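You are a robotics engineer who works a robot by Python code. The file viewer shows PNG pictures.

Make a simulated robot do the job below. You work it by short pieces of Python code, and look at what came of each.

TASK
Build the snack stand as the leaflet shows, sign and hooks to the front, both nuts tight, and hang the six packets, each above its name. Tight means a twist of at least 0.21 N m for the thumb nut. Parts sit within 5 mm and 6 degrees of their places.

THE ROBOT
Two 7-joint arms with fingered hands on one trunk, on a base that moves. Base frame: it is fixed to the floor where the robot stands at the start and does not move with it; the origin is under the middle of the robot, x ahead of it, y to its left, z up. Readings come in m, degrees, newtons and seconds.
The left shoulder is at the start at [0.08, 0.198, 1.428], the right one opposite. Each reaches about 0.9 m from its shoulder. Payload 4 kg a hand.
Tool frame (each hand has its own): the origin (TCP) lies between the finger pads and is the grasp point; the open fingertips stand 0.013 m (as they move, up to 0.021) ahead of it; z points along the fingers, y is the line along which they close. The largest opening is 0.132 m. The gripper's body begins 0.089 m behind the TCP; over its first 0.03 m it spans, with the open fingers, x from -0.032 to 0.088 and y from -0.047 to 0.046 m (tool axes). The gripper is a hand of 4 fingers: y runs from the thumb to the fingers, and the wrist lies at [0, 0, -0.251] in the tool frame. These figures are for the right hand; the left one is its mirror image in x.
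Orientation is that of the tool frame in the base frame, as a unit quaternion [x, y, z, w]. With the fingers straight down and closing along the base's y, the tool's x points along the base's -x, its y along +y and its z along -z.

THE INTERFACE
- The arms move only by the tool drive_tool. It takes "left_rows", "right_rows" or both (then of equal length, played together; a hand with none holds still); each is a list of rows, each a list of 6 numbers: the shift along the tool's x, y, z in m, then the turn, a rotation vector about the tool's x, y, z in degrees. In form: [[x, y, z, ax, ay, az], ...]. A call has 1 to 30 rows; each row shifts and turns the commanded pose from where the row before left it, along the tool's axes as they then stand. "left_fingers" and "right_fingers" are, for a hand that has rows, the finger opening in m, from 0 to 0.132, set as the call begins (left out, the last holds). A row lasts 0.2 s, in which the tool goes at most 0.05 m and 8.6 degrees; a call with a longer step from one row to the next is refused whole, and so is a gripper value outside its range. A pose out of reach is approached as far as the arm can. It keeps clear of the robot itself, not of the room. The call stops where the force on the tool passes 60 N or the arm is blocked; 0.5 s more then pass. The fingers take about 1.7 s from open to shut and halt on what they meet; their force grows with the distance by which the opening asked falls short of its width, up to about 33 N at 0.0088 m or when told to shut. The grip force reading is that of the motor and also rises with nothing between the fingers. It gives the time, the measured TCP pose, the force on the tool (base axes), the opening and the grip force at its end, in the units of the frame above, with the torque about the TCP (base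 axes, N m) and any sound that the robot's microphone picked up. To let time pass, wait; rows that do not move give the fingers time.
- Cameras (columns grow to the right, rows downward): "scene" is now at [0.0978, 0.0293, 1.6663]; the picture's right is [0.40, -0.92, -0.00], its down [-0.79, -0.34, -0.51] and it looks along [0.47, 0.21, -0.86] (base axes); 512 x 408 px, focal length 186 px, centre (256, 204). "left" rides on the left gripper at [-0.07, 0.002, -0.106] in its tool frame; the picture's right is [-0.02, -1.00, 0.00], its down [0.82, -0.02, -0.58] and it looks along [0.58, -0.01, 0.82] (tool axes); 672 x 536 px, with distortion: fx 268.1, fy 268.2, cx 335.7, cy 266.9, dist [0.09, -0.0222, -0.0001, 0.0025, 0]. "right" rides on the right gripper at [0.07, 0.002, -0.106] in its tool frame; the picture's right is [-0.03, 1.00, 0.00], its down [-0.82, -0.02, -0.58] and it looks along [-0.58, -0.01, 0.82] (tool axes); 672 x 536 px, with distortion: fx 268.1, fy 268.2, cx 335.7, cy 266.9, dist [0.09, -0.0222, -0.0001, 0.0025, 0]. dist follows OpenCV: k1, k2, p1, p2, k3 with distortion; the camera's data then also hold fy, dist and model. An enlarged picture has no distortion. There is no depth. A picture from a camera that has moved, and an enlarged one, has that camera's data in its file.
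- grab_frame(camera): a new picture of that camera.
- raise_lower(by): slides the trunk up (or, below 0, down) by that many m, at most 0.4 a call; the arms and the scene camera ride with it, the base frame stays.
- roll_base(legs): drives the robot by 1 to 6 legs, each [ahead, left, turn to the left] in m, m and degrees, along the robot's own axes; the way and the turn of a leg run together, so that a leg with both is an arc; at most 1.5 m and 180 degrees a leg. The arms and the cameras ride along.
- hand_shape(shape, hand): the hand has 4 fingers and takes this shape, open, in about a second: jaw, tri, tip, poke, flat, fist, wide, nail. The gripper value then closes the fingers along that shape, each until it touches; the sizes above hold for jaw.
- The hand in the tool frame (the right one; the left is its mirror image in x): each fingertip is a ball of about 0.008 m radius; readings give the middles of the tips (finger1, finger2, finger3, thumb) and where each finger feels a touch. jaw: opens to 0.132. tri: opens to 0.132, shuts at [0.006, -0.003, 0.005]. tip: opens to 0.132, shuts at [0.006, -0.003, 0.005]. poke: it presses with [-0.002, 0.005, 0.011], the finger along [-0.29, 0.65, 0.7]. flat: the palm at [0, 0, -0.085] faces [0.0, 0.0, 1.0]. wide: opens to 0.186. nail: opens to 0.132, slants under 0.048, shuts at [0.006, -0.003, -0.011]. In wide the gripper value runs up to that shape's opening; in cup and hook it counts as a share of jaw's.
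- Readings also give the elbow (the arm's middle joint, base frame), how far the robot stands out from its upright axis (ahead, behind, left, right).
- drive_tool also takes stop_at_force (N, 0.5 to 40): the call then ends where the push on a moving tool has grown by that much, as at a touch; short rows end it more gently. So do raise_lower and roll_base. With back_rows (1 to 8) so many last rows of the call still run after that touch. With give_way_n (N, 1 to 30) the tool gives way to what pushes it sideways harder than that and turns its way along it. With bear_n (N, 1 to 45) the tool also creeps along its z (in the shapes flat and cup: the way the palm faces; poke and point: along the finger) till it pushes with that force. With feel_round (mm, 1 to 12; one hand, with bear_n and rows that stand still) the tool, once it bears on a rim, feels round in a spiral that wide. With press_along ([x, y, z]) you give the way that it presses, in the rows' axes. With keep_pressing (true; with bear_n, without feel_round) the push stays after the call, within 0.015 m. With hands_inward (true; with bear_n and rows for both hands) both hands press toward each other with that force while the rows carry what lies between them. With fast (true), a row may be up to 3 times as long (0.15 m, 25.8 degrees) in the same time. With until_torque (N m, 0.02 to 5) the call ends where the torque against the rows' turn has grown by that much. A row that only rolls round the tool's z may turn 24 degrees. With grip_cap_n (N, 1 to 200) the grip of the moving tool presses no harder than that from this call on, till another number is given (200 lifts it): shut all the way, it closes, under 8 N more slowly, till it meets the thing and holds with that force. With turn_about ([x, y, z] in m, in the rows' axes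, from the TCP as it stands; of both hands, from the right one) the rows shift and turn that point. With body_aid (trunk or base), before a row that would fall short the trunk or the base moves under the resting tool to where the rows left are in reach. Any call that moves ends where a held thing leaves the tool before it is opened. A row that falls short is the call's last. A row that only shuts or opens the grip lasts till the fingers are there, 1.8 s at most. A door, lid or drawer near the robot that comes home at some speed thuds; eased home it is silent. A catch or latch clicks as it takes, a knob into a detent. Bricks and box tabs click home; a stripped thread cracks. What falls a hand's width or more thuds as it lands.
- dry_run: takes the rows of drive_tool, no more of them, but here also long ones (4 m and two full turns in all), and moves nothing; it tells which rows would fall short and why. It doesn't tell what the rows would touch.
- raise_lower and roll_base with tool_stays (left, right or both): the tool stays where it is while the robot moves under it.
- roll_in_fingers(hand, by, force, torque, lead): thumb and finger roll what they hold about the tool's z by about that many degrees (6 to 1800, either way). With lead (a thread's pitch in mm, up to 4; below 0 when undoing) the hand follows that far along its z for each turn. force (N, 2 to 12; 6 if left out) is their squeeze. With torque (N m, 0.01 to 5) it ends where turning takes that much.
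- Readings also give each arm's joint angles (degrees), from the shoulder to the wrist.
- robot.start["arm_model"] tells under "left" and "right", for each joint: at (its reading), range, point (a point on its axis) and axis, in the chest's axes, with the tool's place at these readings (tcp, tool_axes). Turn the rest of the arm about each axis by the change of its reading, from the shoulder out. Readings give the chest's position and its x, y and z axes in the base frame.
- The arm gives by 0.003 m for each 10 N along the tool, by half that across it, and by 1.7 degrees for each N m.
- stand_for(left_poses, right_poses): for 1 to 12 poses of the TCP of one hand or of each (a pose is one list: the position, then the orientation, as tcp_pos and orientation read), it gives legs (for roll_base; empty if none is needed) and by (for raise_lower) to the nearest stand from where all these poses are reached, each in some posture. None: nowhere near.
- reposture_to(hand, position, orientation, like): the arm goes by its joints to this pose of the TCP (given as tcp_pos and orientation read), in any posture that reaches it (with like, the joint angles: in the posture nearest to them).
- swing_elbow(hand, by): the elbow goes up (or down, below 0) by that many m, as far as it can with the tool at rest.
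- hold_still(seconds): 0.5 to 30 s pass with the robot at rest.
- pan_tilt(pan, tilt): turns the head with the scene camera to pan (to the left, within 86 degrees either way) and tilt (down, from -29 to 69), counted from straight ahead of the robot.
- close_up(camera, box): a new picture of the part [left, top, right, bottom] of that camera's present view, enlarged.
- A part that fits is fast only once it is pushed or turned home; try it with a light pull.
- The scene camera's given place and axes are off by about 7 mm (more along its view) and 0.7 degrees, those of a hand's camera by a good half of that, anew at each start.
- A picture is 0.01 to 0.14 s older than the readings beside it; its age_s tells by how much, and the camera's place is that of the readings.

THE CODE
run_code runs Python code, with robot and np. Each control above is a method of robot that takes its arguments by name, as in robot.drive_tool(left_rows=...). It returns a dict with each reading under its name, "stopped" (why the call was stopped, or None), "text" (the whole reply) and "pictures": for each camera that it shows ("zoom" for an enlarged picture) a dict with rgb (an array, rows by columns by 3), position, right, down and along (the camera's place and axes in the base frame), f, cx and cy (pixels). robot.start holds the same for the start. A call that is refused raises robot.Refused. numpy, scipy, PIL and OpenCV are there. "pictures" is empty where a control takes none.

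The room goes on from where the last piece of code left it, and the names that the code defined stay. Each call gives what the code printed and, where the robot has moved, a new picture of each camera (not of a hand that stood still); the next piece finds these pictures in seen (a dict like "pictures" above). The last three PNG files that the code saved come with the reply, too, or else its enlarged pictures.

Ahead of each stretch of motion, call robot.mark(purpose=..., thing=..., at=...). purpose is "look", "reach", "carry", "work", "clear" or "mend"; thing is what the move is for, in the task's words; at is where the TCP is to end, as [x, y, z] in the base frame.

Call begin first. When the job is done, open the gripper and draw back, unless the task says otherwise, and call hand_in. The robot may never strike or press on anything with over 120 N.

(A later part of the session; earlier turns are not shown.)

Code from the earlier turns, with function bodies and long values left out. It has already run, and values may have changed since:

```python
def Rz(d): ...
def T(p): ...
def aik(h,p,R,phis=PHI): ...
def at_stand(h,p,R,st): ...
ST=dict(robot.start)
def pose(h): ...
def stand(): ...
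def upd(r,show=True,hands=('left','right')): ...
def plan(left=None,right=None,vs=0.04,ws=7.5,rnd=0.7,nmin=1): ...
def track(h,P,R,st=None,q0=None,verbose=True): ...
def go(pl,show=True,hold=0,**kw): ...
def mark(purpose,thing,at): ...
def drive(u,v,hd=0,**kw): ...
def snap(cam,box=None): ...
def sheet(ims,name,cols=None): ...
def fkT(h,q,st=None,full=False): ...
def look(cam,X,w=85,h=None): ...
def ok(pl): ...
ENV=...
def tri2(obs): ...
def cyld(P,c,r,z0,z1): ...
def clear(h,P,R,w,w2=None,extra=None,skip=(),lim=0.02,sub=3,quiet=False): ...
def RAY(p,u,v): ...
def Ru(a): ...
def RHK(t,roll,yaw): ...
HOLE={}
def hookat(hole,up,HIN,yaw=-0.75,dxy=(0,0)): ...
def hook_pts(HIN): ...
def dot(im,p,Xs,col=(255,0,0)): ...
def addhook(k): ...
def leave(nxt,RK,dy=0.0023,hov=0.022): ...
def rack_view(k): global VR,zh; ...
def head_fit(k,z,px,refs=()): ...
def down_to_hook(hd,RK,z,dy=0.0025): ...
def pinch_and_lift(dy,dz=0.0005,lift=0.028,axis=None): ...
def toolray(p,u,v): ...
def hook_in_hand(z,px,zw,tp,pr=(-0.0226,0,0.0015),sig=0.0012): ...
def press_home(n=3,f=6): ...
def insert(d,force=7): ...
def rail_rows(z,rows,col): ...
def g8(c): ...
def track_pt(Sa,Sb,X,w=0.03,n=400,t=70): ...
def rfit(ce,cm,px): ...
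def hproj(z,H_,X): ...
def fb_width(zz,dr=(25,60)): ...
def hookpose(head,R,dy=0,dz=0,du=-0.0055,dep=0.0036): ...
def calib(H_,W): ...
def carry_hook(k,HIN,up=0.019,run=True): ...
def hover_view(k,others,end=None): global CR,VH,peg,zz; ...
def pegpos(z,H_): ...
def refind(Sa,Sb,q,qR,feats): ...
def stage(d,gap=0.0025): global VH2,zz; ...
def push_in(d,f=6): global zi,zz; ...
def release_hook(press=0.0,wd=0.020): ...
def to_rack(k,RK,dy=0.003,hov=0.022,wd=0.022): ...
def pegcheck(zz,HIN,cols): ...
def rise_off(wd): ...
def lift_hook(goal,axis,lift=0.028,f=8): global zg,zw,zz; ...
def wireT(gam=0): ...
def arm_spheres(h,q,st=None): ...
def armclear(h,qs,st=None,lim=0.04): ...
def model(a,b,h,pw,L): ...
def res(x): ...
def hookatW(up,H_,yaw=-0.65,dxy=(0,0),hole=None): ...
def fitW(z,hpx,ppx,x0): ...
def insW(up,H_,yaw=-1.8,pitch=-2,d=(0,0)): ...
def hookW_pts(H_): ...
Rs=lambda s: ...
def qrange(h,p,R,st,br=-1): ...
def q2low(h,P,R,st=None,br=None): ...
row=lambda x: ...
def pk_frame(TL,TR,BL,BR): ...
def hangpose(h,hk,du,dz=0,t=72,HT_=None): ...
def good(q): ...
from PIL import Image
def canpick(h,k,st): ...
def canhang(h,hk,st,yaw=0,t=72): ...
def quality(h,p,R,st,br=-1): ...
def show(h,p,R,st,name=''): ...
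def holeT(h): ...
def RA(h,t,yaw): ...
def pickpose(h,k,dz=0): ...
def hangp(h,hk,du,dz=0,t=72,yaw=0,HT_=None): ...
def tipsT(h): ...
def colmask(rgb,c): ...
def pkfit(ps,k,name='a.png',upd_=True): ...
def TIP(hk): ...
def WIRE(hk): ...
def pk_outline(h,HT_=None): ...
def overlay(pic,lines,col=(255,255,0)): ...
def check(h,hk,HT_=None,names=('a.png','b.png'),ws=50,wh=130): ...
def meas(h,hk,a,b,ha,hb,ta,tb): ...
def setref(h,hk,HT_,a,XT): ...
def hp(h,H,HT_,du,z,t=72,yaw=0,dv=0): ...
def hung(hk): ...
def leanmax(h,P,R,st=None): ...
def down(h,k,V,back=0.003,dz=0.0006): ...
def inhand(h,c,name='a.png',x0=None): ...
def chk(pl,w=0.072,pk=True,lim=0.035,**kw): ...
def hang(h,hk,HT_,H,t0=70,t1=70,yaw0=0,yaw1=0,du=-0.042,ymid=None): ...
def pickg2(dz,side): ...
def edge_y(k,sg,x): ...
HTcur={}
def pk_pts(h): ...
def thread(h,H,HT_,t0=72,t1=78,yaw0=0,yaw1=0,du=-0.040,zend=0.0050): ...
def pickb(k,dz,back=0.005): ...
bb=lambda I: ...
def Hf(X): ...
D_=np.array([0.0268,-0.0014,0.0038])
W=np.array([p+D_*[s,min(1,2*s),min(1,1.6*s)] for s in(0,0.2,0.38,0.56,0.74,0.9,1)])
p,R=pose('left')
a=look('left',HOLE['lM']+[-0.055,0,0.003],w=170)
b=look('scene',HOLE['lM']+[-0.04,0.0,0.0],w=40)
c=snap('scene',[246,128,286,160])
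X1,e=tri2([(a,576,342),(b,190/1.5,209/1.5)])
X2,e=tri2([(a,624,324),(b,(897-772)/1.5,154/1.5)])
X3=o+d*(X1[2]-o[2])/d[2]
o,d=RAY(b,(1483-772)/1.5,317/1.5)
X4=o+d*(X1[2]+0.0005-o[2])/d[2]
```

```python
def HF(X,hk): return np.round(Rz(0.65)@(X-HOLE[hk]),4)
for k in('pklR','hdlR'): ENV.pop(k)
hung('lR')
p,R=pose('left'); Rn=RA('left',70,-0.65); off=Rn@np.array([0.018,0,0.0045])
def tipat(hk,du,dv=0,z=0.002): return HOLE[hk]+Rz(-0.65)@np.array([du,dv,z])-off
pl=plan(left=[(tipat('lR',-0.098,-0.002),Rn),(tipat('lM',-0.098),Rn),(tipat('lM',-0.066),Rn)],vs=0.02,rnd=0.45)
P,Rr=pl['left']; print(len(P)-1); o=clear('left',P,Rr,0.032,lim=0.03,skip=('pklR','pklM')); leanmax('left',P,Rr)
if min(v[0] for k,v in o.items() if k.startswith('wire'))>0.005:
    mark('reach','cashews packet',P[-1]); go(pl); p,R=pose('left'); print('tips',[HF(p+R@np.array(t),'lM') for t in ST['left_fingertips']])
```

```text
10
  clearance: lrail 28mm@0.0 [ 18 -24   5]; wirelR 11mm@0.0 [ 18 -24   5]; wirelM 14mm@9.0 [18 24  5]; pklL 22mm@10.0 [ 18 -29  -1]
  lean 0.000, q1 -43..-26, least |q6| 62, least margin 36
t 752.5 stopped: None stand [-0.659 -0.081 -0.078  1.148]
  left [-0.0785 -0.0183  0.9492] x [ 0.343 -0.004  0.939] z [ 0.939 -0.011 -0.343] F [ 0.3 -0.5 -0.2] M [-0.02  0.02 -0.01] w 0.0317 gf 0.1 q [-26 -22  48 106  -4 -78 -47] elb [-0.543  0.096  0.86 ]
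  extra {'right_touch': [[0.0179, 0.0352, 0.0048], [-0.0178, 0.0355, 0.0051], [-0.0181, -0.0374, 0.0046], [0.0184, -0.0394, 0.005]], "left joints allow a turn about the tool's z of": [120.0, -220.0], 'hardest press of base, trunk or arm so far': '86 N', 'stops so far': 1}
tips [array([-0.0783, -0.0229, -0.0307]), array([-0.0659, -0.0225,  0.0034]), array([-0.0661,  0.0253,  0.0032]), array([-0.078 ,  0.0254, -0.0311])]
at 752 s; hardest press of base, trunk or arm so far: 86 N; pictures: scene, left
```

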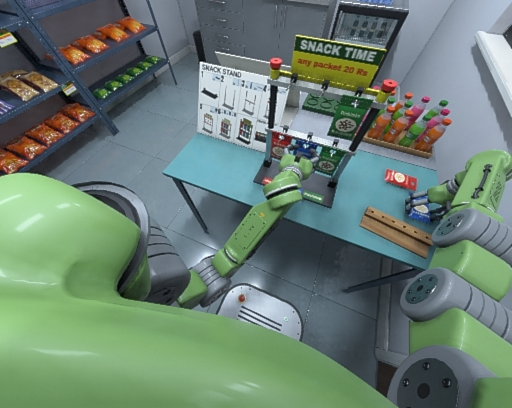

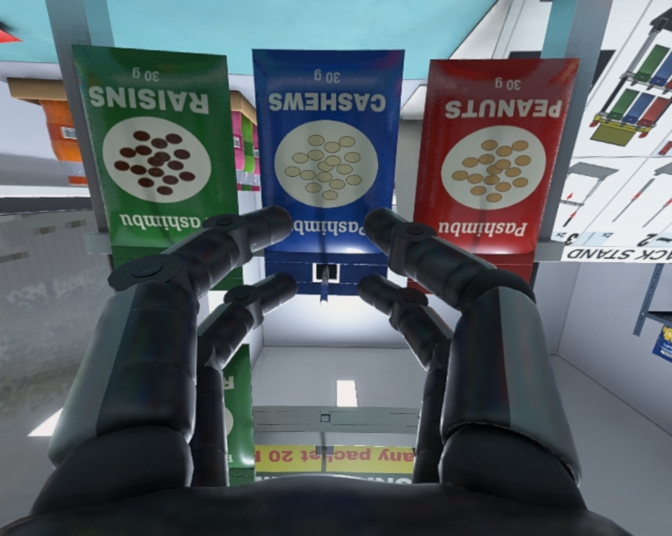

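```python
p,R=pose('left'); D_=np.array([0.0166,-0.0013,-0.0005]); mark('work','cashews packet',p+D_)
W=np.array([p+D_*s for s in(0,0.3,0.55,0.75,0.9,1)])
r=go({'left':(W,np.array([R]*len(W)))},stop_at_force=2.5)
p,R=pose('left'); print('tips',[HF(p+R@np.array(t),'lM') for t in ST['left_fingertips']])
b=look('scene',HOLE['lM']+[-0.04,0.0,-0.01],w=85); bb(Image.fromarray(b['rgb'])).save('b.png')
hung('lM')
pk_,Rk=np.array([-0.15,0.35,0.84]),RA('left',25,35)
pl=plan(left=[(p+[-0.055,0.002,-0.002],R),((-0.15,0.16,0.90),RA('left',50,15)),(pk_,Rk)],vs=0.04,rnd=0.5)
g=chk(pl,w=0.032,pk=False); print(g); show('left',pk_,Rk,stand(),'park')
S1=(-0.535,-0.12,0,1.148); d_=np.r_[np.array(S1[:2])-stand()[:2],0]
clear('left',[pk_,pk_+d_],[Rk,Rk],0.06,lim=0.08)
for dz in(0,0.08): show('right',*pickpose('right','R2',dz),S1,'R2')
```

```text
t 753.8 stopped: None stand [-0.659 -0.081 -0.078  1.148]
  left [-0.0615 -0.0193  0.9486] x [ 0.344 -0.004  0.939] z [ 0.939 -0.011 -0.344] F [-0.7  0.2 -0.7] M [-0.04  0.03  0.02] w 0.0317 gf 0.0 q [-25 -19  48 102  -4 -77 -48] elb [-0.531  0.091  0.859]
  extra {'right_touch': [[0.018, 0.0353, 0.0057], [-0.018, 0.0367, 0.0052], [-0.0179, -0.0386, 0.0056], [0.0184, -0.0383, 0.0049]], "left joints allow a turn about the tool's z of": [120.0, -220.0], 'hardest press of base, trunk or arm so far': '86 N', 'stops so far': 1}
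tips [array([-0.0614, -0.0237, -0.0313]), array([-0.0489, -0.0233,  0.0028]), array([-0.0492,  0.0245,  0.0026]), array([-0.0611,  0.0246, -0.0317])]
left 13 rows
  clearance: lrail 27mm@0.0 [ 18 -24   5]; wirelR 31mm@0.0 [ 18  49 -42]; wirelM 10mm@1.3 [18 24  5]; wirelL 30mm@0.0 [ 18 -48 -37]; pklL 11mm@0.0 [ 18 -36 -10]; pklM -9mm@0.0 [ 18 -24   5]; pklR 11mm@0.0 [ 18  36 -10]
  lean 0.036, q1 -28..27, least |q6| 61, least margin 29
  arm clearance: 
False
park [33.095, 26.809, 0.033, 112.283, -25.714] [  27  -10   61   78   44 -131  -36] --
  clearance: table 69mm@0.0 [-18  38   5]; leaflet 54mm@1.0 [ 18  52 -13]
R2 [29.04, 9.667, 0.0, 107.682, 53.68] [  10   55   10   31   40 -119   35] GOOD
R2 [24.397, 9.667, 0.0, 119.314, 54.475] [  10   59   10   40   54 -140   48] GOOD
at 754 s; hardest press of base, trunk or arm so far: 86 N; pictures: scene, left, b.png
```

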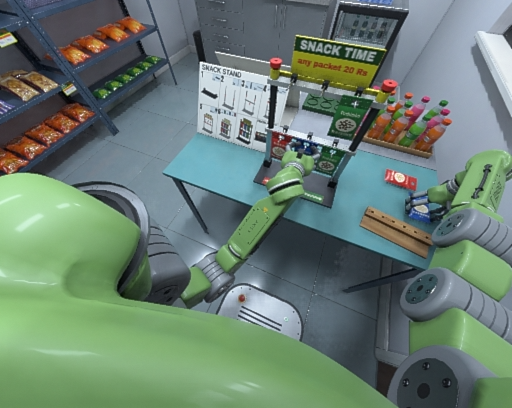

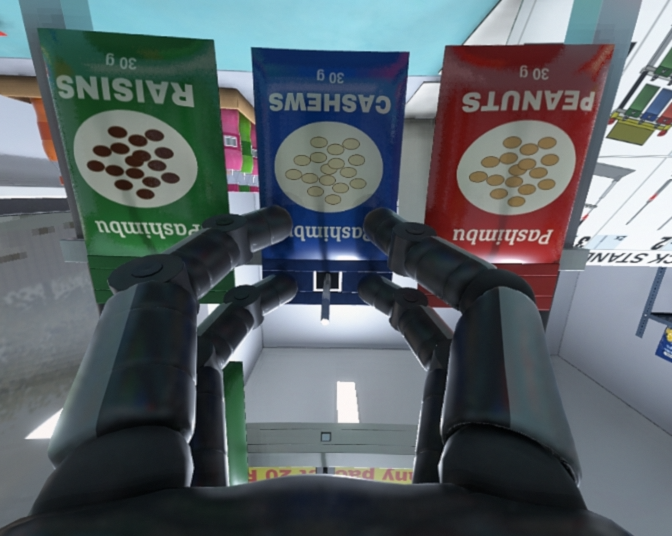

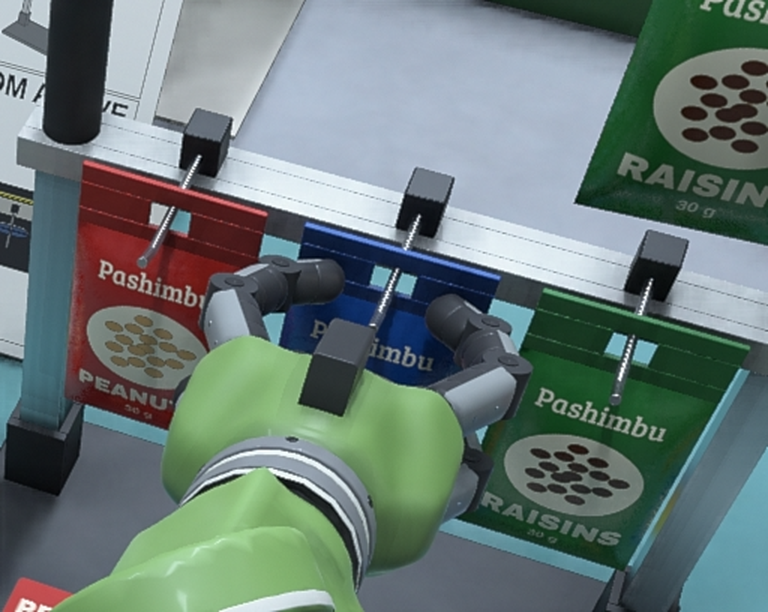

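```python
p,R=pose('left')
for pk_,t,yw in(((-0.13,0.33,0.84),8,20),((-0.14,0.31,0.84),5,15),((-0.12,0.34,0.85),10,25),((-0.15,0.30,0.83),0,10)):
    pk_=np.array(pk_); Rk=RA('left',t,yw); show('left',pk_,Rk,stand(),str((pk_,t,yw))); clear('left',[pk_,pk_+d_],[Rk,Rk],0.06,lim=0.08)
    pl=plan(left=[(p+[-0.055,0.002,-0.002],R),((-0.15,0.15,0.885),RA('left',32,yw/2)),(pk_,Rk)],vs=0.04,rnd=0.5); leanmax('left',*pl['left'])
```

```text
(array([-0.13,  0.33,  0.84]), 8, 20) [17.076, 25.88, 0.001, 125.656, -1.029] [  26    1   78   38   55 -140  -42] GOOD
  clearance: table 74mm@0.0 [-18  38   5]; urail 74mm@1.0 [   0    0 -251]; leaflet 40mm@1.0 [ 18  52 -13]
  lean 0.021, q1 -28..26, least |q6| 61, least margin 17
(array([-0.14,  0.31,  0.84]), 5, 15) [15.133, 24.248, 0.002, 137.837, -2.082] [  24    0   80   37   59 -146  -40] GOOD
  clearance: table 74mm@0.0 [-18  38   5]; lrail 78mm@1.0 [ -20   32 -120]; urail 60mm@1.0 [   0    0 -251]; leaflet 52mm@1.0 [ 18  58 -42]; postL 67mm@1.0 [-18  58 -42]; ringL 69mm@1.0 [   0    0 -251]; nutL 77mm@1.0 [   0    0 -251]
  lean 0.019, q1 -28..24, least |q6| 61, least margin 13
(array([-0.12,  0.34,  0.85]), 10, 25) [20.311, 26.092, 0.0, 122.423, 1.328] [  26    5   70   46   57 -144  -34] GOOD
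  clearance: leaflet 27mm@1.0 [ 18  52 -13]; urail 76mm@1.0 [   0    0 -251]
  lean 0.018, q1 -28..26, least |q6| 61, least margin 19
(array([-0.15,  0.3 ,  0.83]), 0, 10) [12.209, 23.204, 0.0, 139.639, -0.216] [  23    0   83   29   60 -148  -43] GOOD
  clearance: table 66mm@0.0 [-18  38   5]; urail 57mm@1.0 [   0    0 -251]; plate 79mm@1.0 [-18  38   5]; lrail 72mm@1.0 [ -20   32 -120]; leaflet 50mm@1.0 [   0    0 -210]; postL 61mm@1.0 [   0    0 -251]; ringL 65mm@1.0 [   0    0 -251]; nutL 75mm@1.0 [   0    0 -251]
  lean 0.019, q1 -28..23, least |q6| 61, least margin 12
at 754 s; hardest press of base, trunk or arm so far: 86 N; pictures: none, as the robot has not moved
```

```python
pk_,Rk=np.array([-0.13,0.335,0.845]),RA('left',10,22)
pl=plan(left=[(p+[-0.056,0.001,-0.001],R),((-0.135,0.12,0.885),RA('left',32,10)),(pk_,Rk)],vs=0.036,rnd=0.45)
P,Rr=pl['left']; o=clear('left',P,Rr,0.032,lim=0.035,skip=('pklM',)); l=leanmax('left',P,Rr); qs=track('left',P,Rr); armclear('left',qs); print(np.round(P[:4],3))
if l<0.02 and ok(pl) and min(v[0] for v in o.values())>0.008:
    mark('clear','cashews packet',pk_); go(pl)
    p,R=pose('right'); HTb2,RPb2=inhand('right','B',None); HTcur['right']=HTb2
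    pe,Re=hp('right',HOLE['uM'],HTb2,-0.106,-0.026,70,9)
    pl=plan(right=[(p+[0.0,0.004,0.05],R),((-0.09,-0.37,0.88),RA('right',25,2)),((-0.16,-0.18,0.99),RA('right',55,6)),(pe,Re)],vs=0.036,ws=7.5,rnd=0.7)
    g=chk(pl); print(g)
```

```text
clearance: lrail 27mm@0.0 [ 18 -24   5]; wirelR 31mm@0.0 [ 18  49 -42]; wirelM 12mm@1.3 [18 24  5]; wirelL 30mm@0.0 [ 18 -48 -37]; pklL 11mm@0.0 [ 18 -36 -10]; pklR 11mm@0.0 [ 18  36 -10]
  lean 0.017, q1 -29..26, least |q6| 61, least margin 17
left ok, least margin 17 at 11 end q [  26    2   72   47   58 -144  -37] phi [36, 36, 36, 40, 40, 40, 40, 40, 40, 36, 36, 32, 28, 24, 24]
  arm clearance: 
[[-0.062 -0.019  0.949]
 [-0.08  -0.019  0.948]
 [-0.11  -0.015  0.946]
 [-0.12   0.004  0.937]]
t 758.2 stopped: None stand [-0.659 -0.082 -0.078  1.145]
  left [-0.1289  0.3343  0.8416] x [0.915 0.366 0.171] z [ 0.16   0.06  -0.985] F [ 0.3 -0.8 -1. ] M [ 0.03  0.01 -0.01] w 0.0317 gf 0.0 q [  26    2   70   48   59 -145  -36] elb [-0.425  0.195  0.964]
  extra {'right_touch': [[0.0185, 0.0355, 0.0042], [-0.0176, 0.0357, 0.005], [-0.0182, -0.0378, 0.0045], [0.0195, -0.0389, 0.0047]], "left joints allow a turn about the tool's z of": [150.0, -220.0], 'hardest press of base, trunk or arm so far': '86 N', 'stops so far': 1}
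right hole in tool [-0.0741 -0.0013  0.006 ] rot [-0.3  0.3 -0.4] n 89 med res 0.42 px
right 19 rows
  clearance: table -1mm@0.0 [21 21  6]; rack 16mm@0.0 [ 37 -37   6]; rackbar 15mm@0.7 [ 37 -19   6]; wireuM 31mm@19.0 [-87  -1   6]
  lean 0.012, q1 -47..21, least |q6| 86, least margin 22
  arm clearance: 
True
at 758 s; hardest press of base, trunk or arm so far: 86 N; pictures: scene, left, 2011_zoom.png
```

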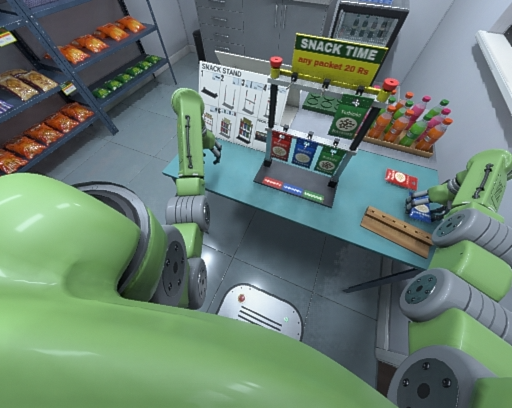

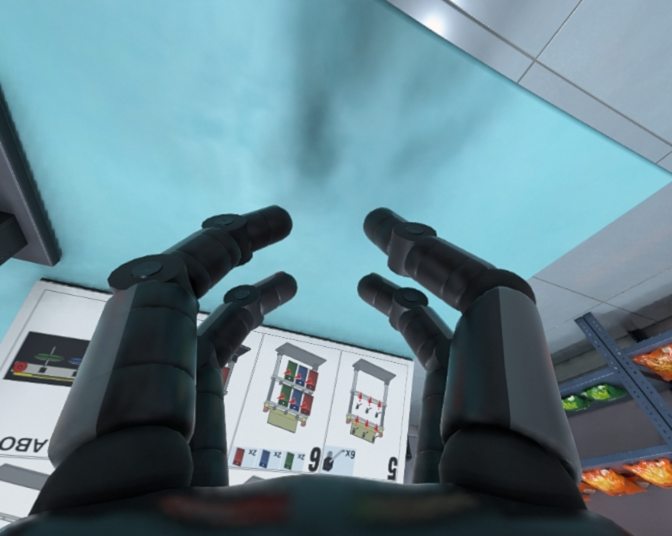

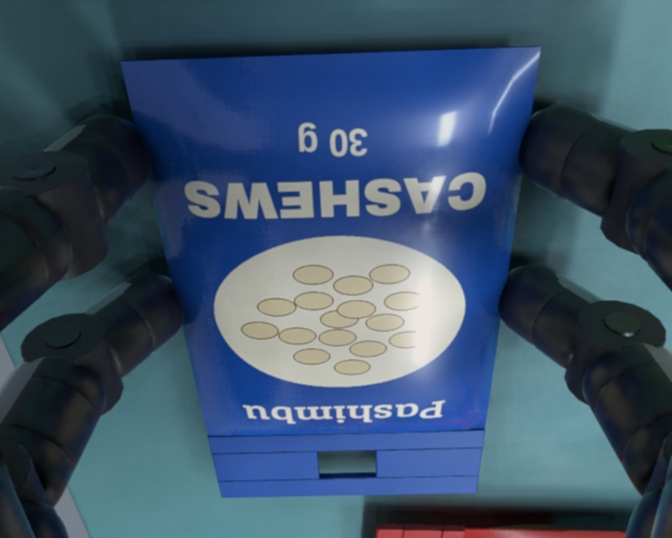

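```python
mark('carry','cashews packet',hp('right',HOLE['uM'],HTb2,-0.040,0.005,73)[0]); go(pl); a,b=check('right','uM',HTb2,ws=60)
c=look('scene',HOLE['uR']+[-0.04,0,0.0],w=60); bb(Image.fromarray(c['rgb'])).save('c.png')
```

```text
t 760.9 stopped: stopped in row 11 (right hand): the arm was blocked (upper arm on the robot's body); the commanded pose is now the measured one stand [-0.661 -0.081 -0.083  1.146]
  right [-0.122  -0.2904  0.9287] x [-0.785 -0.051 -0.617] z [ 0.616  0.035 -0.787] F [ 0.   0.7 -0.3] M [0.01 0.02 0.03] w 0.0709 gf 4.9 q [   4  -37   92   78   44 -117  -56] elb [-0.526 -0.281  0.946]
  extra {'right_touch': [[0.018, 0.035, 0.0048], [-0.0176, 0.0349, 0.0048], [-0.0176, -0.0377, 0.0051], [0.019, -0.0385, 0.005]], "right joints allow a turn about the tool's z of": [230.0, -150.0], 'the right upper arm leant on something, up to 19 N': '', 'hardest press of base, trunk or arm so far': '86 N', 'stops so far': 2, 'stopped in row 11 (right hand)': "the arm was blocked (upper arm on the robot's body); the commanded pose is now the measured one"}
hole rel. hook hole [-0.0556 -0.268  -0.1553]
at 761 s; hardest press of base, trunk or arm so far: 86 N; pictures: scene, right, a.png, b.png, c.png
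```

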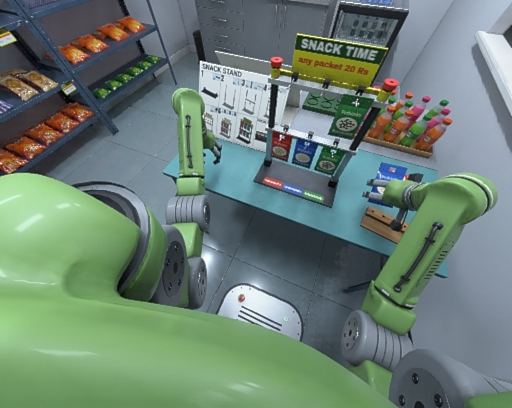

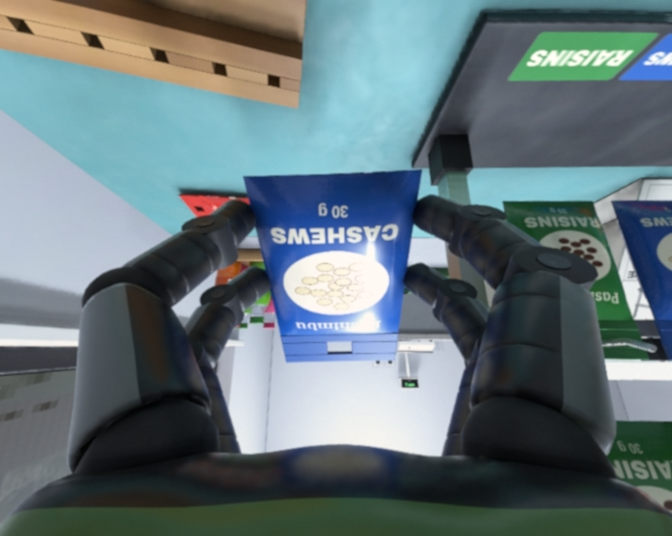

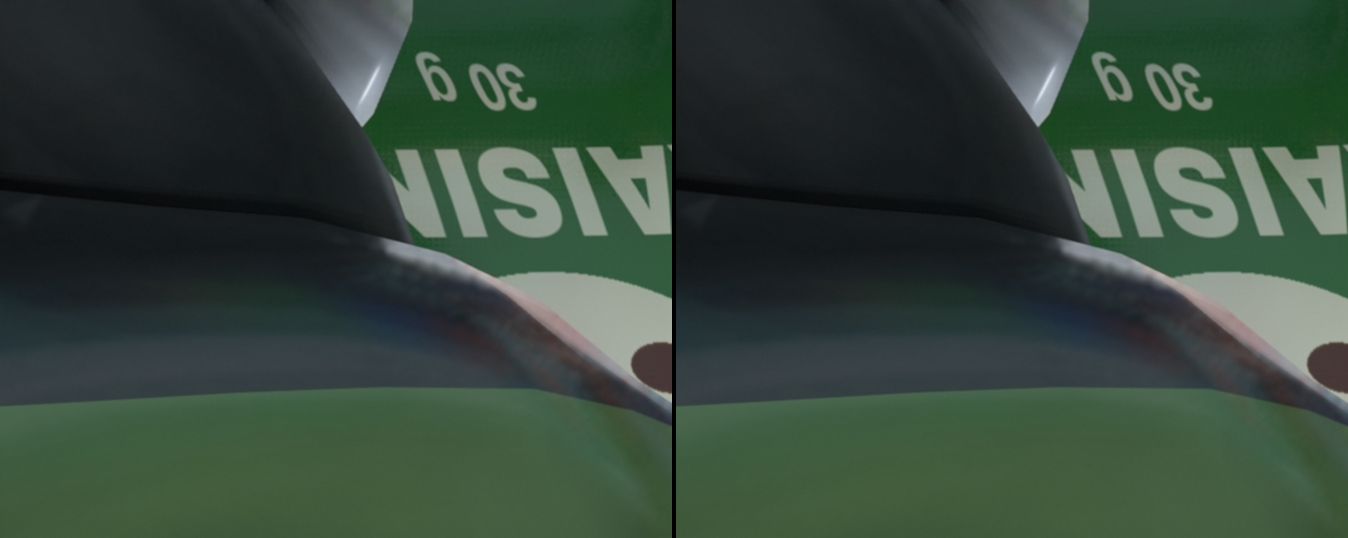

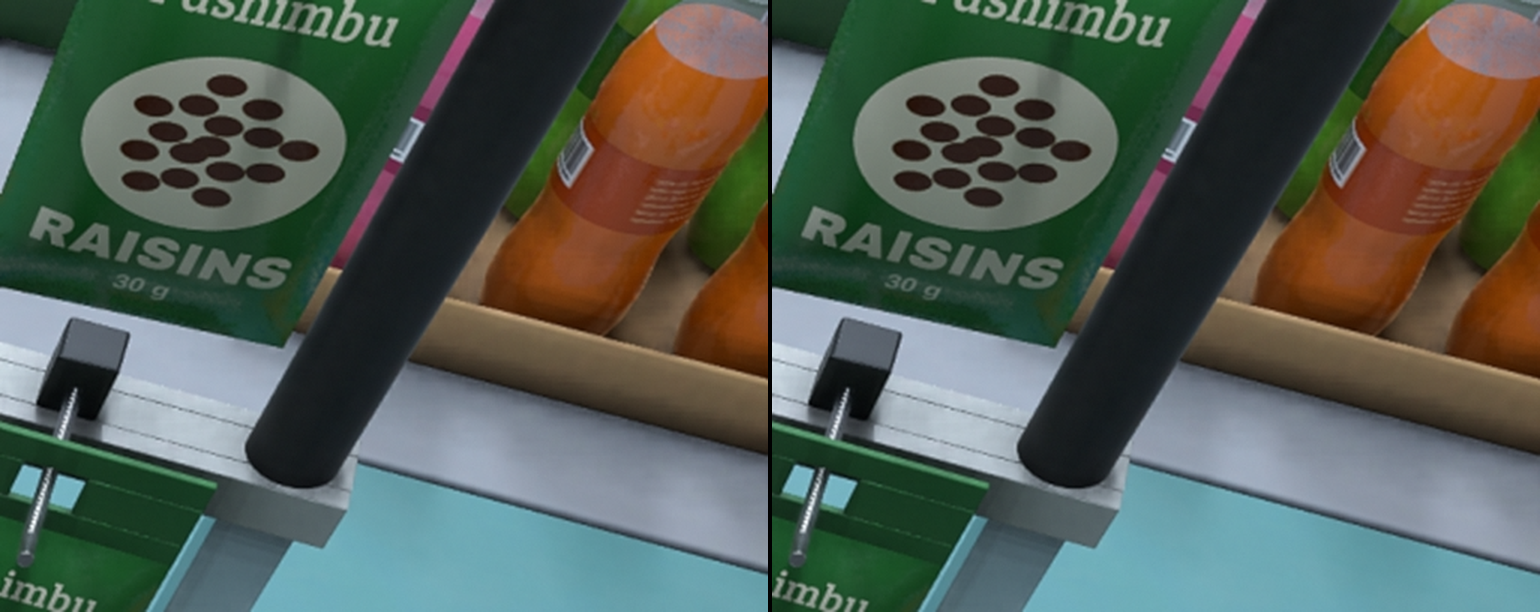

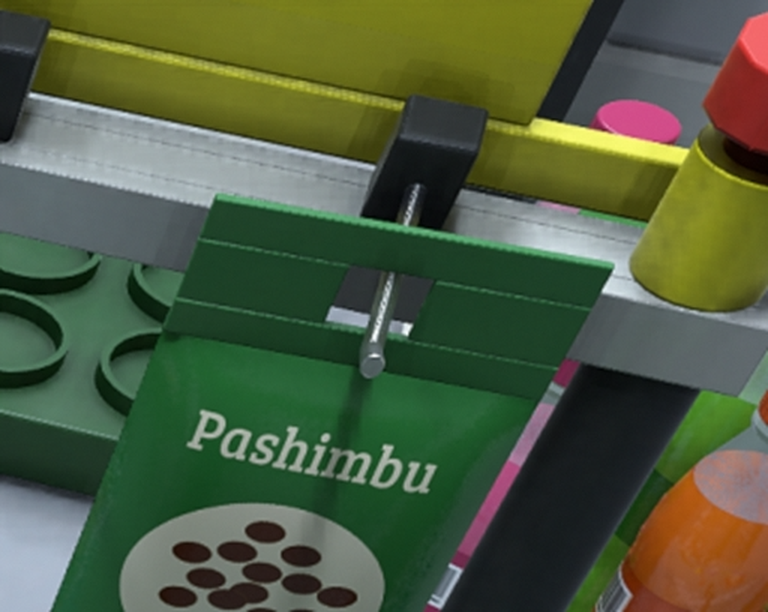

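```python
p,R=pose('right'); st=stand()
def q2rng(h,p,R,st=None):
    s=[x for x in at_stand(h,p,R,stand() if st is None else st) if x[1]==-1]
    if not s: return None
    Q=np.array([x[2] for x in s]); i,j=Q[:,1].argmin(),Q[:,1].argmax(); return int(round(Q[0,0])),np.round(Q[i,1:4]).astype(int).tolist(),np.round(Q[j,1:4]).astype(int).tolist()
print('now',q2rng('right',p,R),ST['right_joint angles'])
for i,(p_,R_) in enumerate(zip(*pl['right'])): print(i,np.round(p_,3),q2rng('right',p_,R_))
print(robot.dry_run(right_rows=[[0,0,0.001,0,0,0]])['text'])
```

```text
now (4, [-37, 92, 77], [0, 39, 113]) [3.9, -36.9, 92.4, 77.5, 43.7, -116.9, -56.5]
0 [-0.    -0.508  0.766] (21, [63, 11, 14], [66, 13, 6])
1 [-0.001 -0.506  0.784] (21, [60, 17, 16], [62, 20, 7])
2 [-0.006 -0.495  0.812] (21, [50, 28, 22], [53, 17, 35])
3 [-0.021 -0.473  0.83 ] (20, [35, 52, 17], [45, 15, 57])
4 [-0.039 -0.447  0.843] (19, [20, 71, 18], [34, 23, 68])
5 [-0.057 -0.42   0.856] (17, [5, 84, 23], [28, 22, 83])
6 [-0.074 -0.393  0.869] (15, [-8, 93, 32], [16, 35, 86])
7 [-0.09  -0.365  0.884] (13, [-16, 88, 53], [8, 41, 92])
8 [-0.102 -0.336  0.9  ] (10, [-24, 89, 64], [3, 43, 99])
9 [-0.113 -0.307  0.916] (6, [-29, 87, 74], [-1, 44, 106])
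10 [-0.124 -0.279  0.933] (2, [-39, 93, 79], [8, 26, 123])
11 [-0.134 -0.25   0.95 ] (-3, [-41, 89, 89], [8, 23, 130])
12 [-0.145 -0.221  0.966] (-9, [-47, 91, 93], [10, 17, 138])
13 [-0.154 -0.191  0.982] (-17, [-52, 91, 97], [4, 24, 136])
14 [-0.156 -0.16   0.995] (-24, [-52, 91, 97], [4, 24, 137])
15 [-0.153 -0.127  1.004] (-31, [-48, 89, 95], [10, 15, 139])
16 [-0.148 -0.093  1.013] (-37, [-43, 87, 92], [6, 23, 132])
17 [-0.143 -0.059  1.022] (-42, [-44, 92, 84], [17, 7, 137])
18 [-0.14  -0.034  1.028] (-45, [-38, 90, 81], [11, 19, 127])
19 [-0.138 -0.022  1.031] (-47, [-36, 88, 80], [15, 12, 130])
every row is in reach
right fingertips at the last pose, as now bent (base frame): [[0.488, 0.113, 0.913], [0.515, 0.121, 0.935], [0.536, 0.037, 0.935], [0.508, 0.029, 0.912]]
at 761 s; hardest press of base, trunk or arm so far: 86 N; pictures: scene
```

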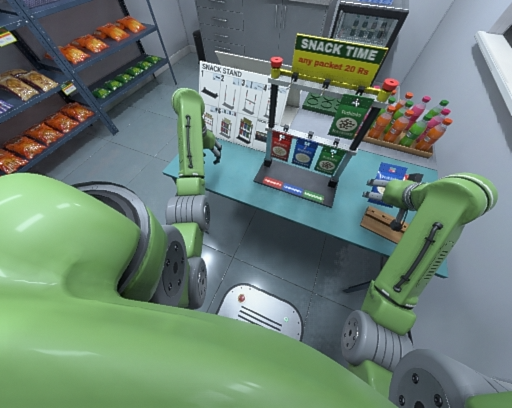

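```python
for x in [x for x in at_stand('right',p,R,st) if x[1]==-1]:
    pts=fkT('right',x[2],st,True)[2]; print(x[0],np.round(x[2]).astype(int),'p2',np.round(pts[2],3),'p3',np.round(pts[3],3),round(x[3]))
print(T(ST['right_elbow']))
```

```text
36.0 [   4  -37   92   77   43 -116  -57] p2 [-0.683 -0.273  1.012] p3 [-0.525 -0.283  0.946] 3
40.0 [   4  -30   83   84   47 -123  -53] p2 [-0.667 -0.274  1.001] p3 [-0.512 -0.284  0.929] 12
44.0 [   4  -23   74   90   51 -129  -49] p2 [-0.649 -0.275  0.992] p3 [-0.497 -0.285  0.913] 21
48.0 [   4  -16   64   97   56 -136  -44] p2 [-0.63  -0.276  0.985] p3 [-0.482 -0.286  0.898] 28
52.0 [   4   -9   53  105   61 -144  -37] p2 [-0.608 -0.278  0.98 ] p3 [-0.466 -0.287  0.884] 20
56.0 [   4    0   39  113   69 -153  -29] p2 [-0.583 -0.279  0.978] p3 [-0.448 -0.288  0.872] 11
[-0.5257 -0.2807  0.9461]
at 761 s; hardest press of base, trunk or arm so far: 86 N; pictures: none, as the robot has not moved
```

```python
mark('mend','cashews packet',p)
r=upd(robot.swing_elbow(hand='right',by=-0.047),hands=('right',))
p,R=pose('right')
def q2along(h,P,Rr,phi0=None):
    "q1,q2 if the forearm keeps its slope / with least joint motion"
    q=np.array(ST[h+'_joint angles']); out=[]
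    for p_,R_ in zip(P[1:],Rr[1:]):
        s=[x for x in aik(h,Rz(stand()[2]).T@(p_-stand()[[0,1,3]]),Rz(stand()[2]).T@R_,np.arange(-40,90,1.0)) if x[1]==-1]
        if not s: out.append(None); continue
        q=min(s,key=lambda x:np.sum((x[2]-q)**2))[2]; out.append((int(q[0]),int(q[1]),int(q[2])))
    return out
pl=plan(right=[((-0.135,-0.19,0.975),RA('right',50,-2)),(pe,Re)],vs=0.033,ws=7.5,rnd=0.7)
g=chk(pl); print(g); print(q2along('right',*pl['right']))
```

```text
t 761.8 stopped: None stand [-0.661 -0.081 -0.078  1.146]
  right [-0.1218 -0.2908  0.9285] x [-0.785 -0.053 -0.617] z [ 0.616  0.035 -0.787] F [0.4 0.5 0.2] M [-0.01 -0.02 -0.04] w 0.0709 gf 5.2 q [   4  -37   92   77   44 -117  -56] elb [-0.526 -0.281  0.946]
  extra {'right_touch': [[0.0187, 0.0349, 0.0048], [-0.0176, 0.036, 0.0056], [-0.0186, -0.0387, 0.0049], [0.0184, -0.0389, 0.0055]], 'the right upper arm leant on something, up to 6 N': '', 'hardest press of base, trunk or arm so far': '86 N', 'stops so far': 2}
right 11 rows
  clearance: pkuR 20mm@4.3 [-87  35   6]; wireuM 31mm@11.0 [-87  -1   6]
  lean 0.006, q1 -47..4, least |q6| 85, least margin 28
  arm clearance: 
True
[(0, -38, 91), (-5, -39, 90), (-12, -40, 89), (-18, -40, 88), (-24, -38, 86), (-29, -37, 85), (-34, -35, 83), (-38, -33, 81), (-42, -29, 78), (-45, -26, 75), (-46, -25, 74)]
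at 762 s; hardest press of base, trunk or arm so far: 86 N; pictures: scene
```

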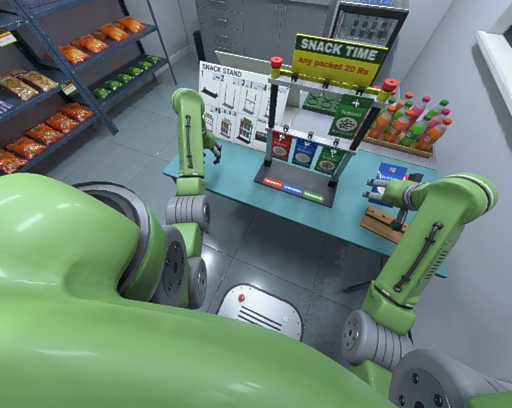

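```python
print(r['text'])
```

```text
clock: 761.8
left_tcp_pos: [0.3849, 0.6884, 0.8415]
left_orientation: [0.957, 0.277, 0.083, -0.021]
left_ft_force: [0.7, -0.9, -0.8]
left_ft_torque: [0.01, 0.0, 0.02]
left_grip_width: 0.0317
left_gripper_force: 0.2
left_shape: tip
left_fingertips: [[-0.0181, 0.0241, 0.005], [0.0182, 0.0237, 0.005], [0.0179, -0.0241, 0.0048], [-0.0184, -0.0242, 0.0054]]
left_joint angles: [26.4, 2.7, 70.3, 48.1, 58.6, -144.7, -36.5]
left_elbow: [0.121, 0.4992, 0.9636]
right_tcp_pos: [0.5062, 0.0749, 0.9285]
right_orientation: [-0.117, 0.938, 0.038, 0.324]
right_ft_force: [0.3, 0.6, 0.2]
right_ft_torque: [-0.01, -0.02, -0.04]
right_grip_width: 0.0709
right_gripper_force: 5.2
right_shape: jaw
right_fingertips: [[0.0176, 0.0405, 0.0045], [-0.0177, 0.0418, 0.0055], [-0.0177, -0.0438, 0.0051], [0.0192, -0.0448, 0.0057]]
right_touch: [[0.0187, 0.0349, 0.0048], [-0.0176, 0.036, 0.0056], [-0.0186, -0.0387, 0.0049], [0.0184, -0.0389, 0.0055]]
right_joint angles: [3.9, -36.8, 92.4, 77.4, 43.8, -117.0, -56.5]
right_elbow: [0.1073, 0.0112, 0.9461]
the right upper arm leant on something, up to 6 N
trunk travel left (down, up): [-0.555, 0.285]
robot x, y, heading: [-0.0644, 0.187, 10.4]
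stands out: [0.576, 0.275, 0.482, 0.285]
chest position: [-0.0622, 0.1824, 1.1462]
chest axes: [[0.9835, 0.1809, -0.0018], [-0.1809, 0.9835, 0.0], [0.0017, 0.0004, 1.0]]
head pan, tilt: [23.6, 59.0]
hardest press of base, trunk or arm so far: 86 N
stops so far: 2
at 762 s; hardest press of base, trunk or arm so far: 86 N; pictures: none, as the robot has not moved
```

```python
stn=(-0.735,-0.081,0,1.146)
print([q2rng('right',p_,R_,stn)[:2] for p_,R_ in zip(*pl['right'])])
mark('mend','cashews packet',pose('right')[0])
r=drive(-0.735,-0.081,0,tool_stays='right')
pe,Re=hp('right',HOLE['uM'],HTb2,-0.106,-0.026,72,0)
pl=plan(right=[((-0.135,-0.19,0.975),RA('right',50,-2)),(pe,Re)],vs=0.033,ws=7.5,rnd=0.7)
g=chk(pl); print(g); print(q2along('right',*pl['right'])); print([q2rng('right',p_,R_)[:2] for p_,R_ in zip(*pl['right'])])
```

```text
[(3, [-18, 88, 58]), (1, [-21, 91, 59]), (-4, [-25, 95, 59]), (-10, [-24, 88, 68]), (-15, [-26, 90, 68]), (-19, [-27, 90, 69]), (-23, [-26, 90, 70]), (-27, [-26, 88, 70]), (-31, [-24, 86, 71]), (-34, [-27, 92, 63]), (-37, [-25, 90, 63]), (-38, [-24, 89, 63])]
t 764.1 stopped: None stand [-0.733 -0.08  -0.078  1.146]
  left [-0.2007  0.3354  0.84  ] x [0.915 0.366 0.169] z [ 0.159  0.058 -0.986] F [-0.1  0.4  0.5] M [ 0.04 -0.01 -0.02] w 0.0317 gf 0.0 q [  26    3   70   48   59 -145  -36] elb [-0.492  0.196  0.962]
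  right [-0.1211 -0.2908  0.9283] x [-0.787 -0.051 -0.615] z [ 0.614  0.035 -0.789] F [ 0.2 -0.2 -1.4] M [0.   0.01 0.  ] w 0.0709 gf 4.7 q [   3  -17   86   60   41 -112  -59] elb [-0.532 -0.284  0.961]
  extra {'right_touch': [[0.0184, 0.0355, 0.0056], [-0.0176, 0.0355, 0.0056], [-0.018, -0.0372, 0.0045], [0.0188, -0.0392, 0.0045]], 'the right upper arm leant on something, up to 6 N': '', 'hardest press of base, trunk or arm so far': '86 N', 'stops so far': 2}
right 11 rows
  clearance: pkuR 20mm@4.3 [-87  35   6]; wireuM 31mm@11.0 [-87  -1   6]
  lean 0.003, q1 -43..3, least |q6| 79, least margin 35
  arm clearance: 
True
[(0, -18, 86), (-4, -20, 85), (-9, -22, 86), (-15, -23, 85), (-20, -23, 85), (-25, -22, 83), (-30, -20, 80), (-34, -18, 78), (-39, -15, 76), (-42, -13, 74), (-43, -11, 72)]
[(3, [-18, 88, 58]), (1, [-21, 91, 58]), (-4, [-21, 86, 67]), (-10, [-24, 89, 68]), (-15, [-26, 91, 68]), (-20, [-27, 90, 69]), (-26, [-26, 88, 70]), (-30, [-29, 95, 63]), (-35, [-25, 91, 63]), (-39, [-21, 86, 63]), (-42, [-22, 92, 55]), (-43, [-20, 90, 55])]
at 764 s; hardest press of base, trunk or arm so far: 86 N; pictures: scene, left
```

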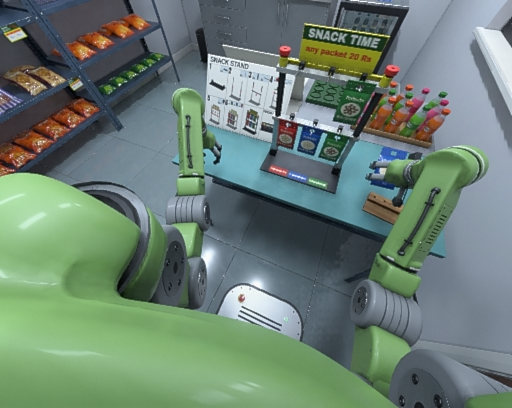

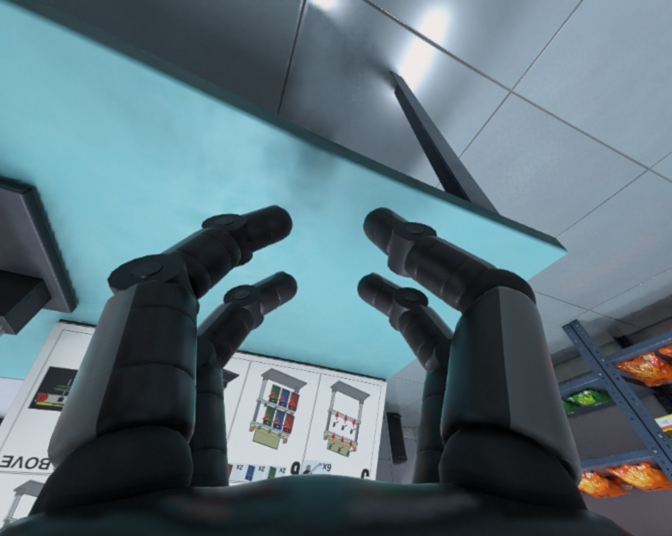

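```python
mark('carry','cashews packet',hp('right',HOLE['uM'],HTb2,-0.040,0.005,73)[0]); r=go(pl)
if not r['stopped']: a,b=check('right','uM',HTb2,ws=52)
```

```text
t 766.9 stopped: None stand [-0.733 -0.079 -0.078  1.145]
  right [-0.1372 -0.0163  1.0347] x [-0.308 -0.002 -0.952] z [ 0.952 -0.003 -0.308] F [-0.4  0.3 -0.1] M [ 0.02 -0.02  0.02] w 0.0709 gf 4.9 q [-43 -10  71  72 -18 -87 -33] elb [-0.557 -0.187  0.926]
  extra {'right_touch': [[0.0181, 0.0351, 0.0062], [-0.0182, 0.0357, 0.0059], [-0.0181, -0.0378, 0.0063], [0.0191, -0.0393, 0.0065]], "right joints allow a turn about the tool's z of": [200.0, -140.0], 'hardest press of base, trunk or arm so far': '86 N', 'stops so far': 2}
hole rel. hook hole [-0.1073  0.0018 -0.0217]
at 767 s; hardest press of base, trunk or arm so far: 86 N; pictures: scene, right, a.png, b.png
```

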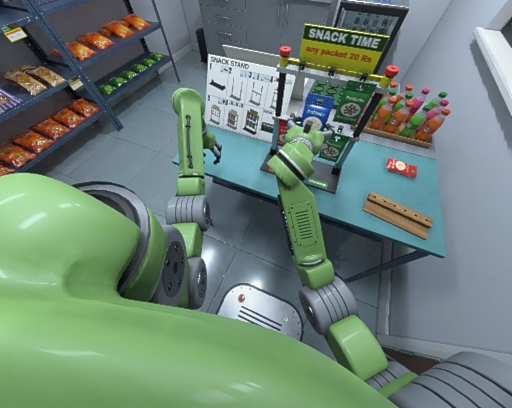

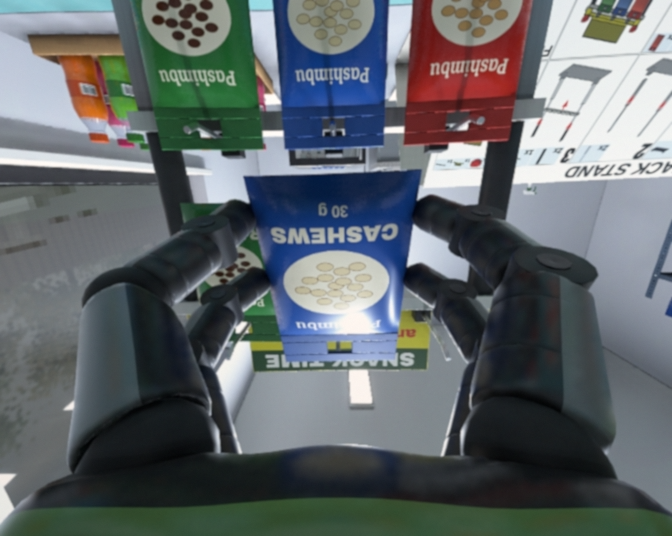

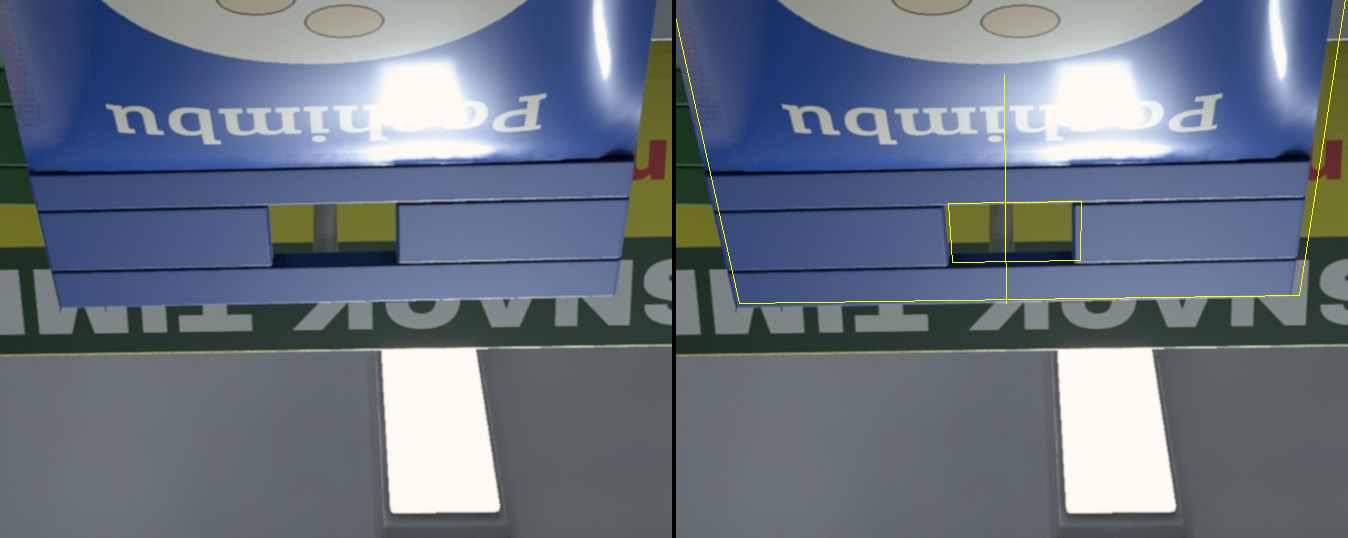

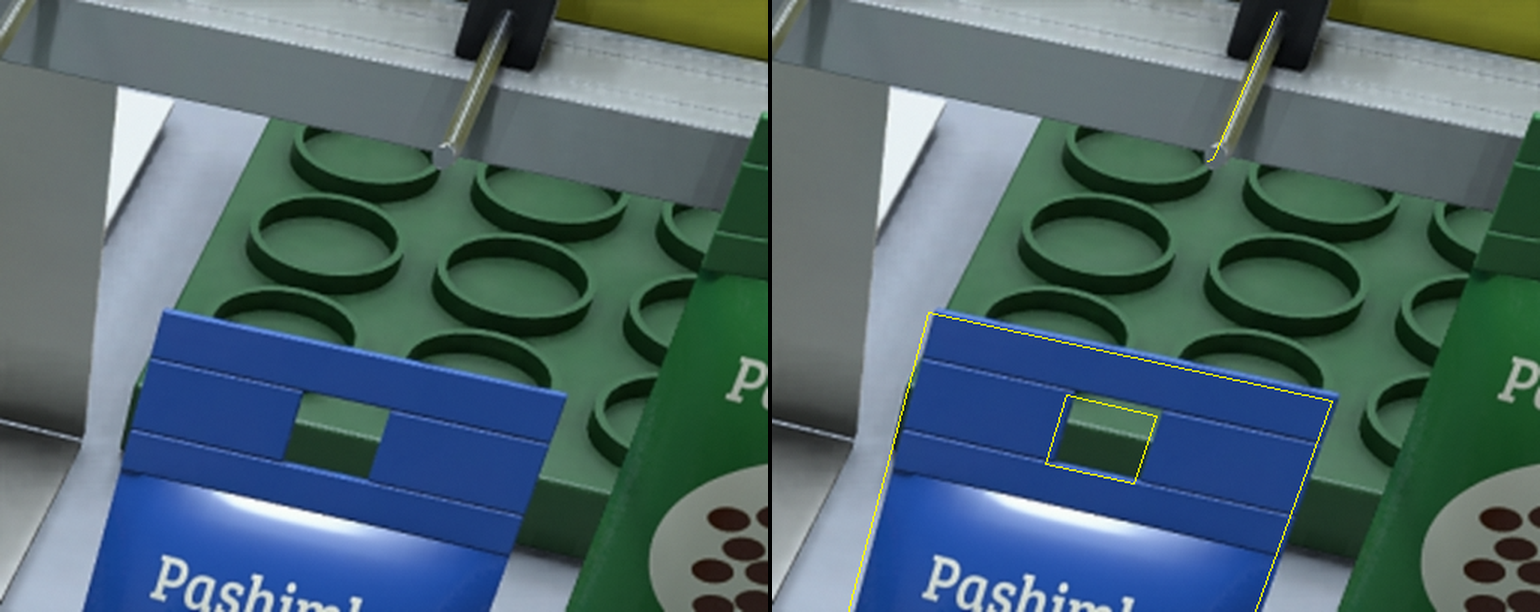

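```python
HTm,XT=meas('right','uM',a,b,(335,234),(336,435),(326.5,292),(444,155))
Hh=setref('right','uM',HTm,a,XT); print(Hh-HOLE['uM'],HTm-HTb2)
pl=plan(right=[hp('right',Hh,HTm,-0.096,0.008,72,0),hp('right',Hh,HTm,-0.0825,0.0122,72,0)],vs=0.013,rnd=0.6)
r=go(pl); a,b=check('right','uM',HTm,ws=40)
```

```text
hole [-0.1079 -0.0182  1.1041] [0.17 0.17] in tool [-0.0745 -0.0011  0.0072] | tip [-0.0741 -0.0204  1.1375] [0.11 0.11] minus model [ 2.8 -0.7  0. ]
[ 0.0024  0.0002 -0.0004] [-0.0004  0.0002  0.0012]
t 769.1 stopped: None stand [-0.733 -0.079 -0.078  1.145]
  right [-0.1098 -0.0198  1.0634] x [-0.312  0.007 -0.95 ] z [ 0.95  -0.011 -0.312] F [-0.6  0.1 -0.2] M [-0.02  0.    0.03] w 0.0709 gf 5.2 q [-40  -3  71  67 -15 -88 -36] elb [-0.534 -0.173  0.95 ]
  extra {'right_touch': [[0.0177, 0.0354, 0.0064], [-0.0175, 0.0366, 0.0056], [-0.0175, -0.0381, 0.0058], [0.0185, -0.0394, 0.0061]], "right joints allow a turn about the tool's z of": [210.0, -140.0], 'hardest press of base, trunk or arm so far': '86 N', 'stops so far': 2}
hole rel. hook hole [-0.0782 -0.002   0.0069]
at 769 s; hardest press of base, trunk or arm so far: 86 N; pictures: scene, right, a.png, b.png
```

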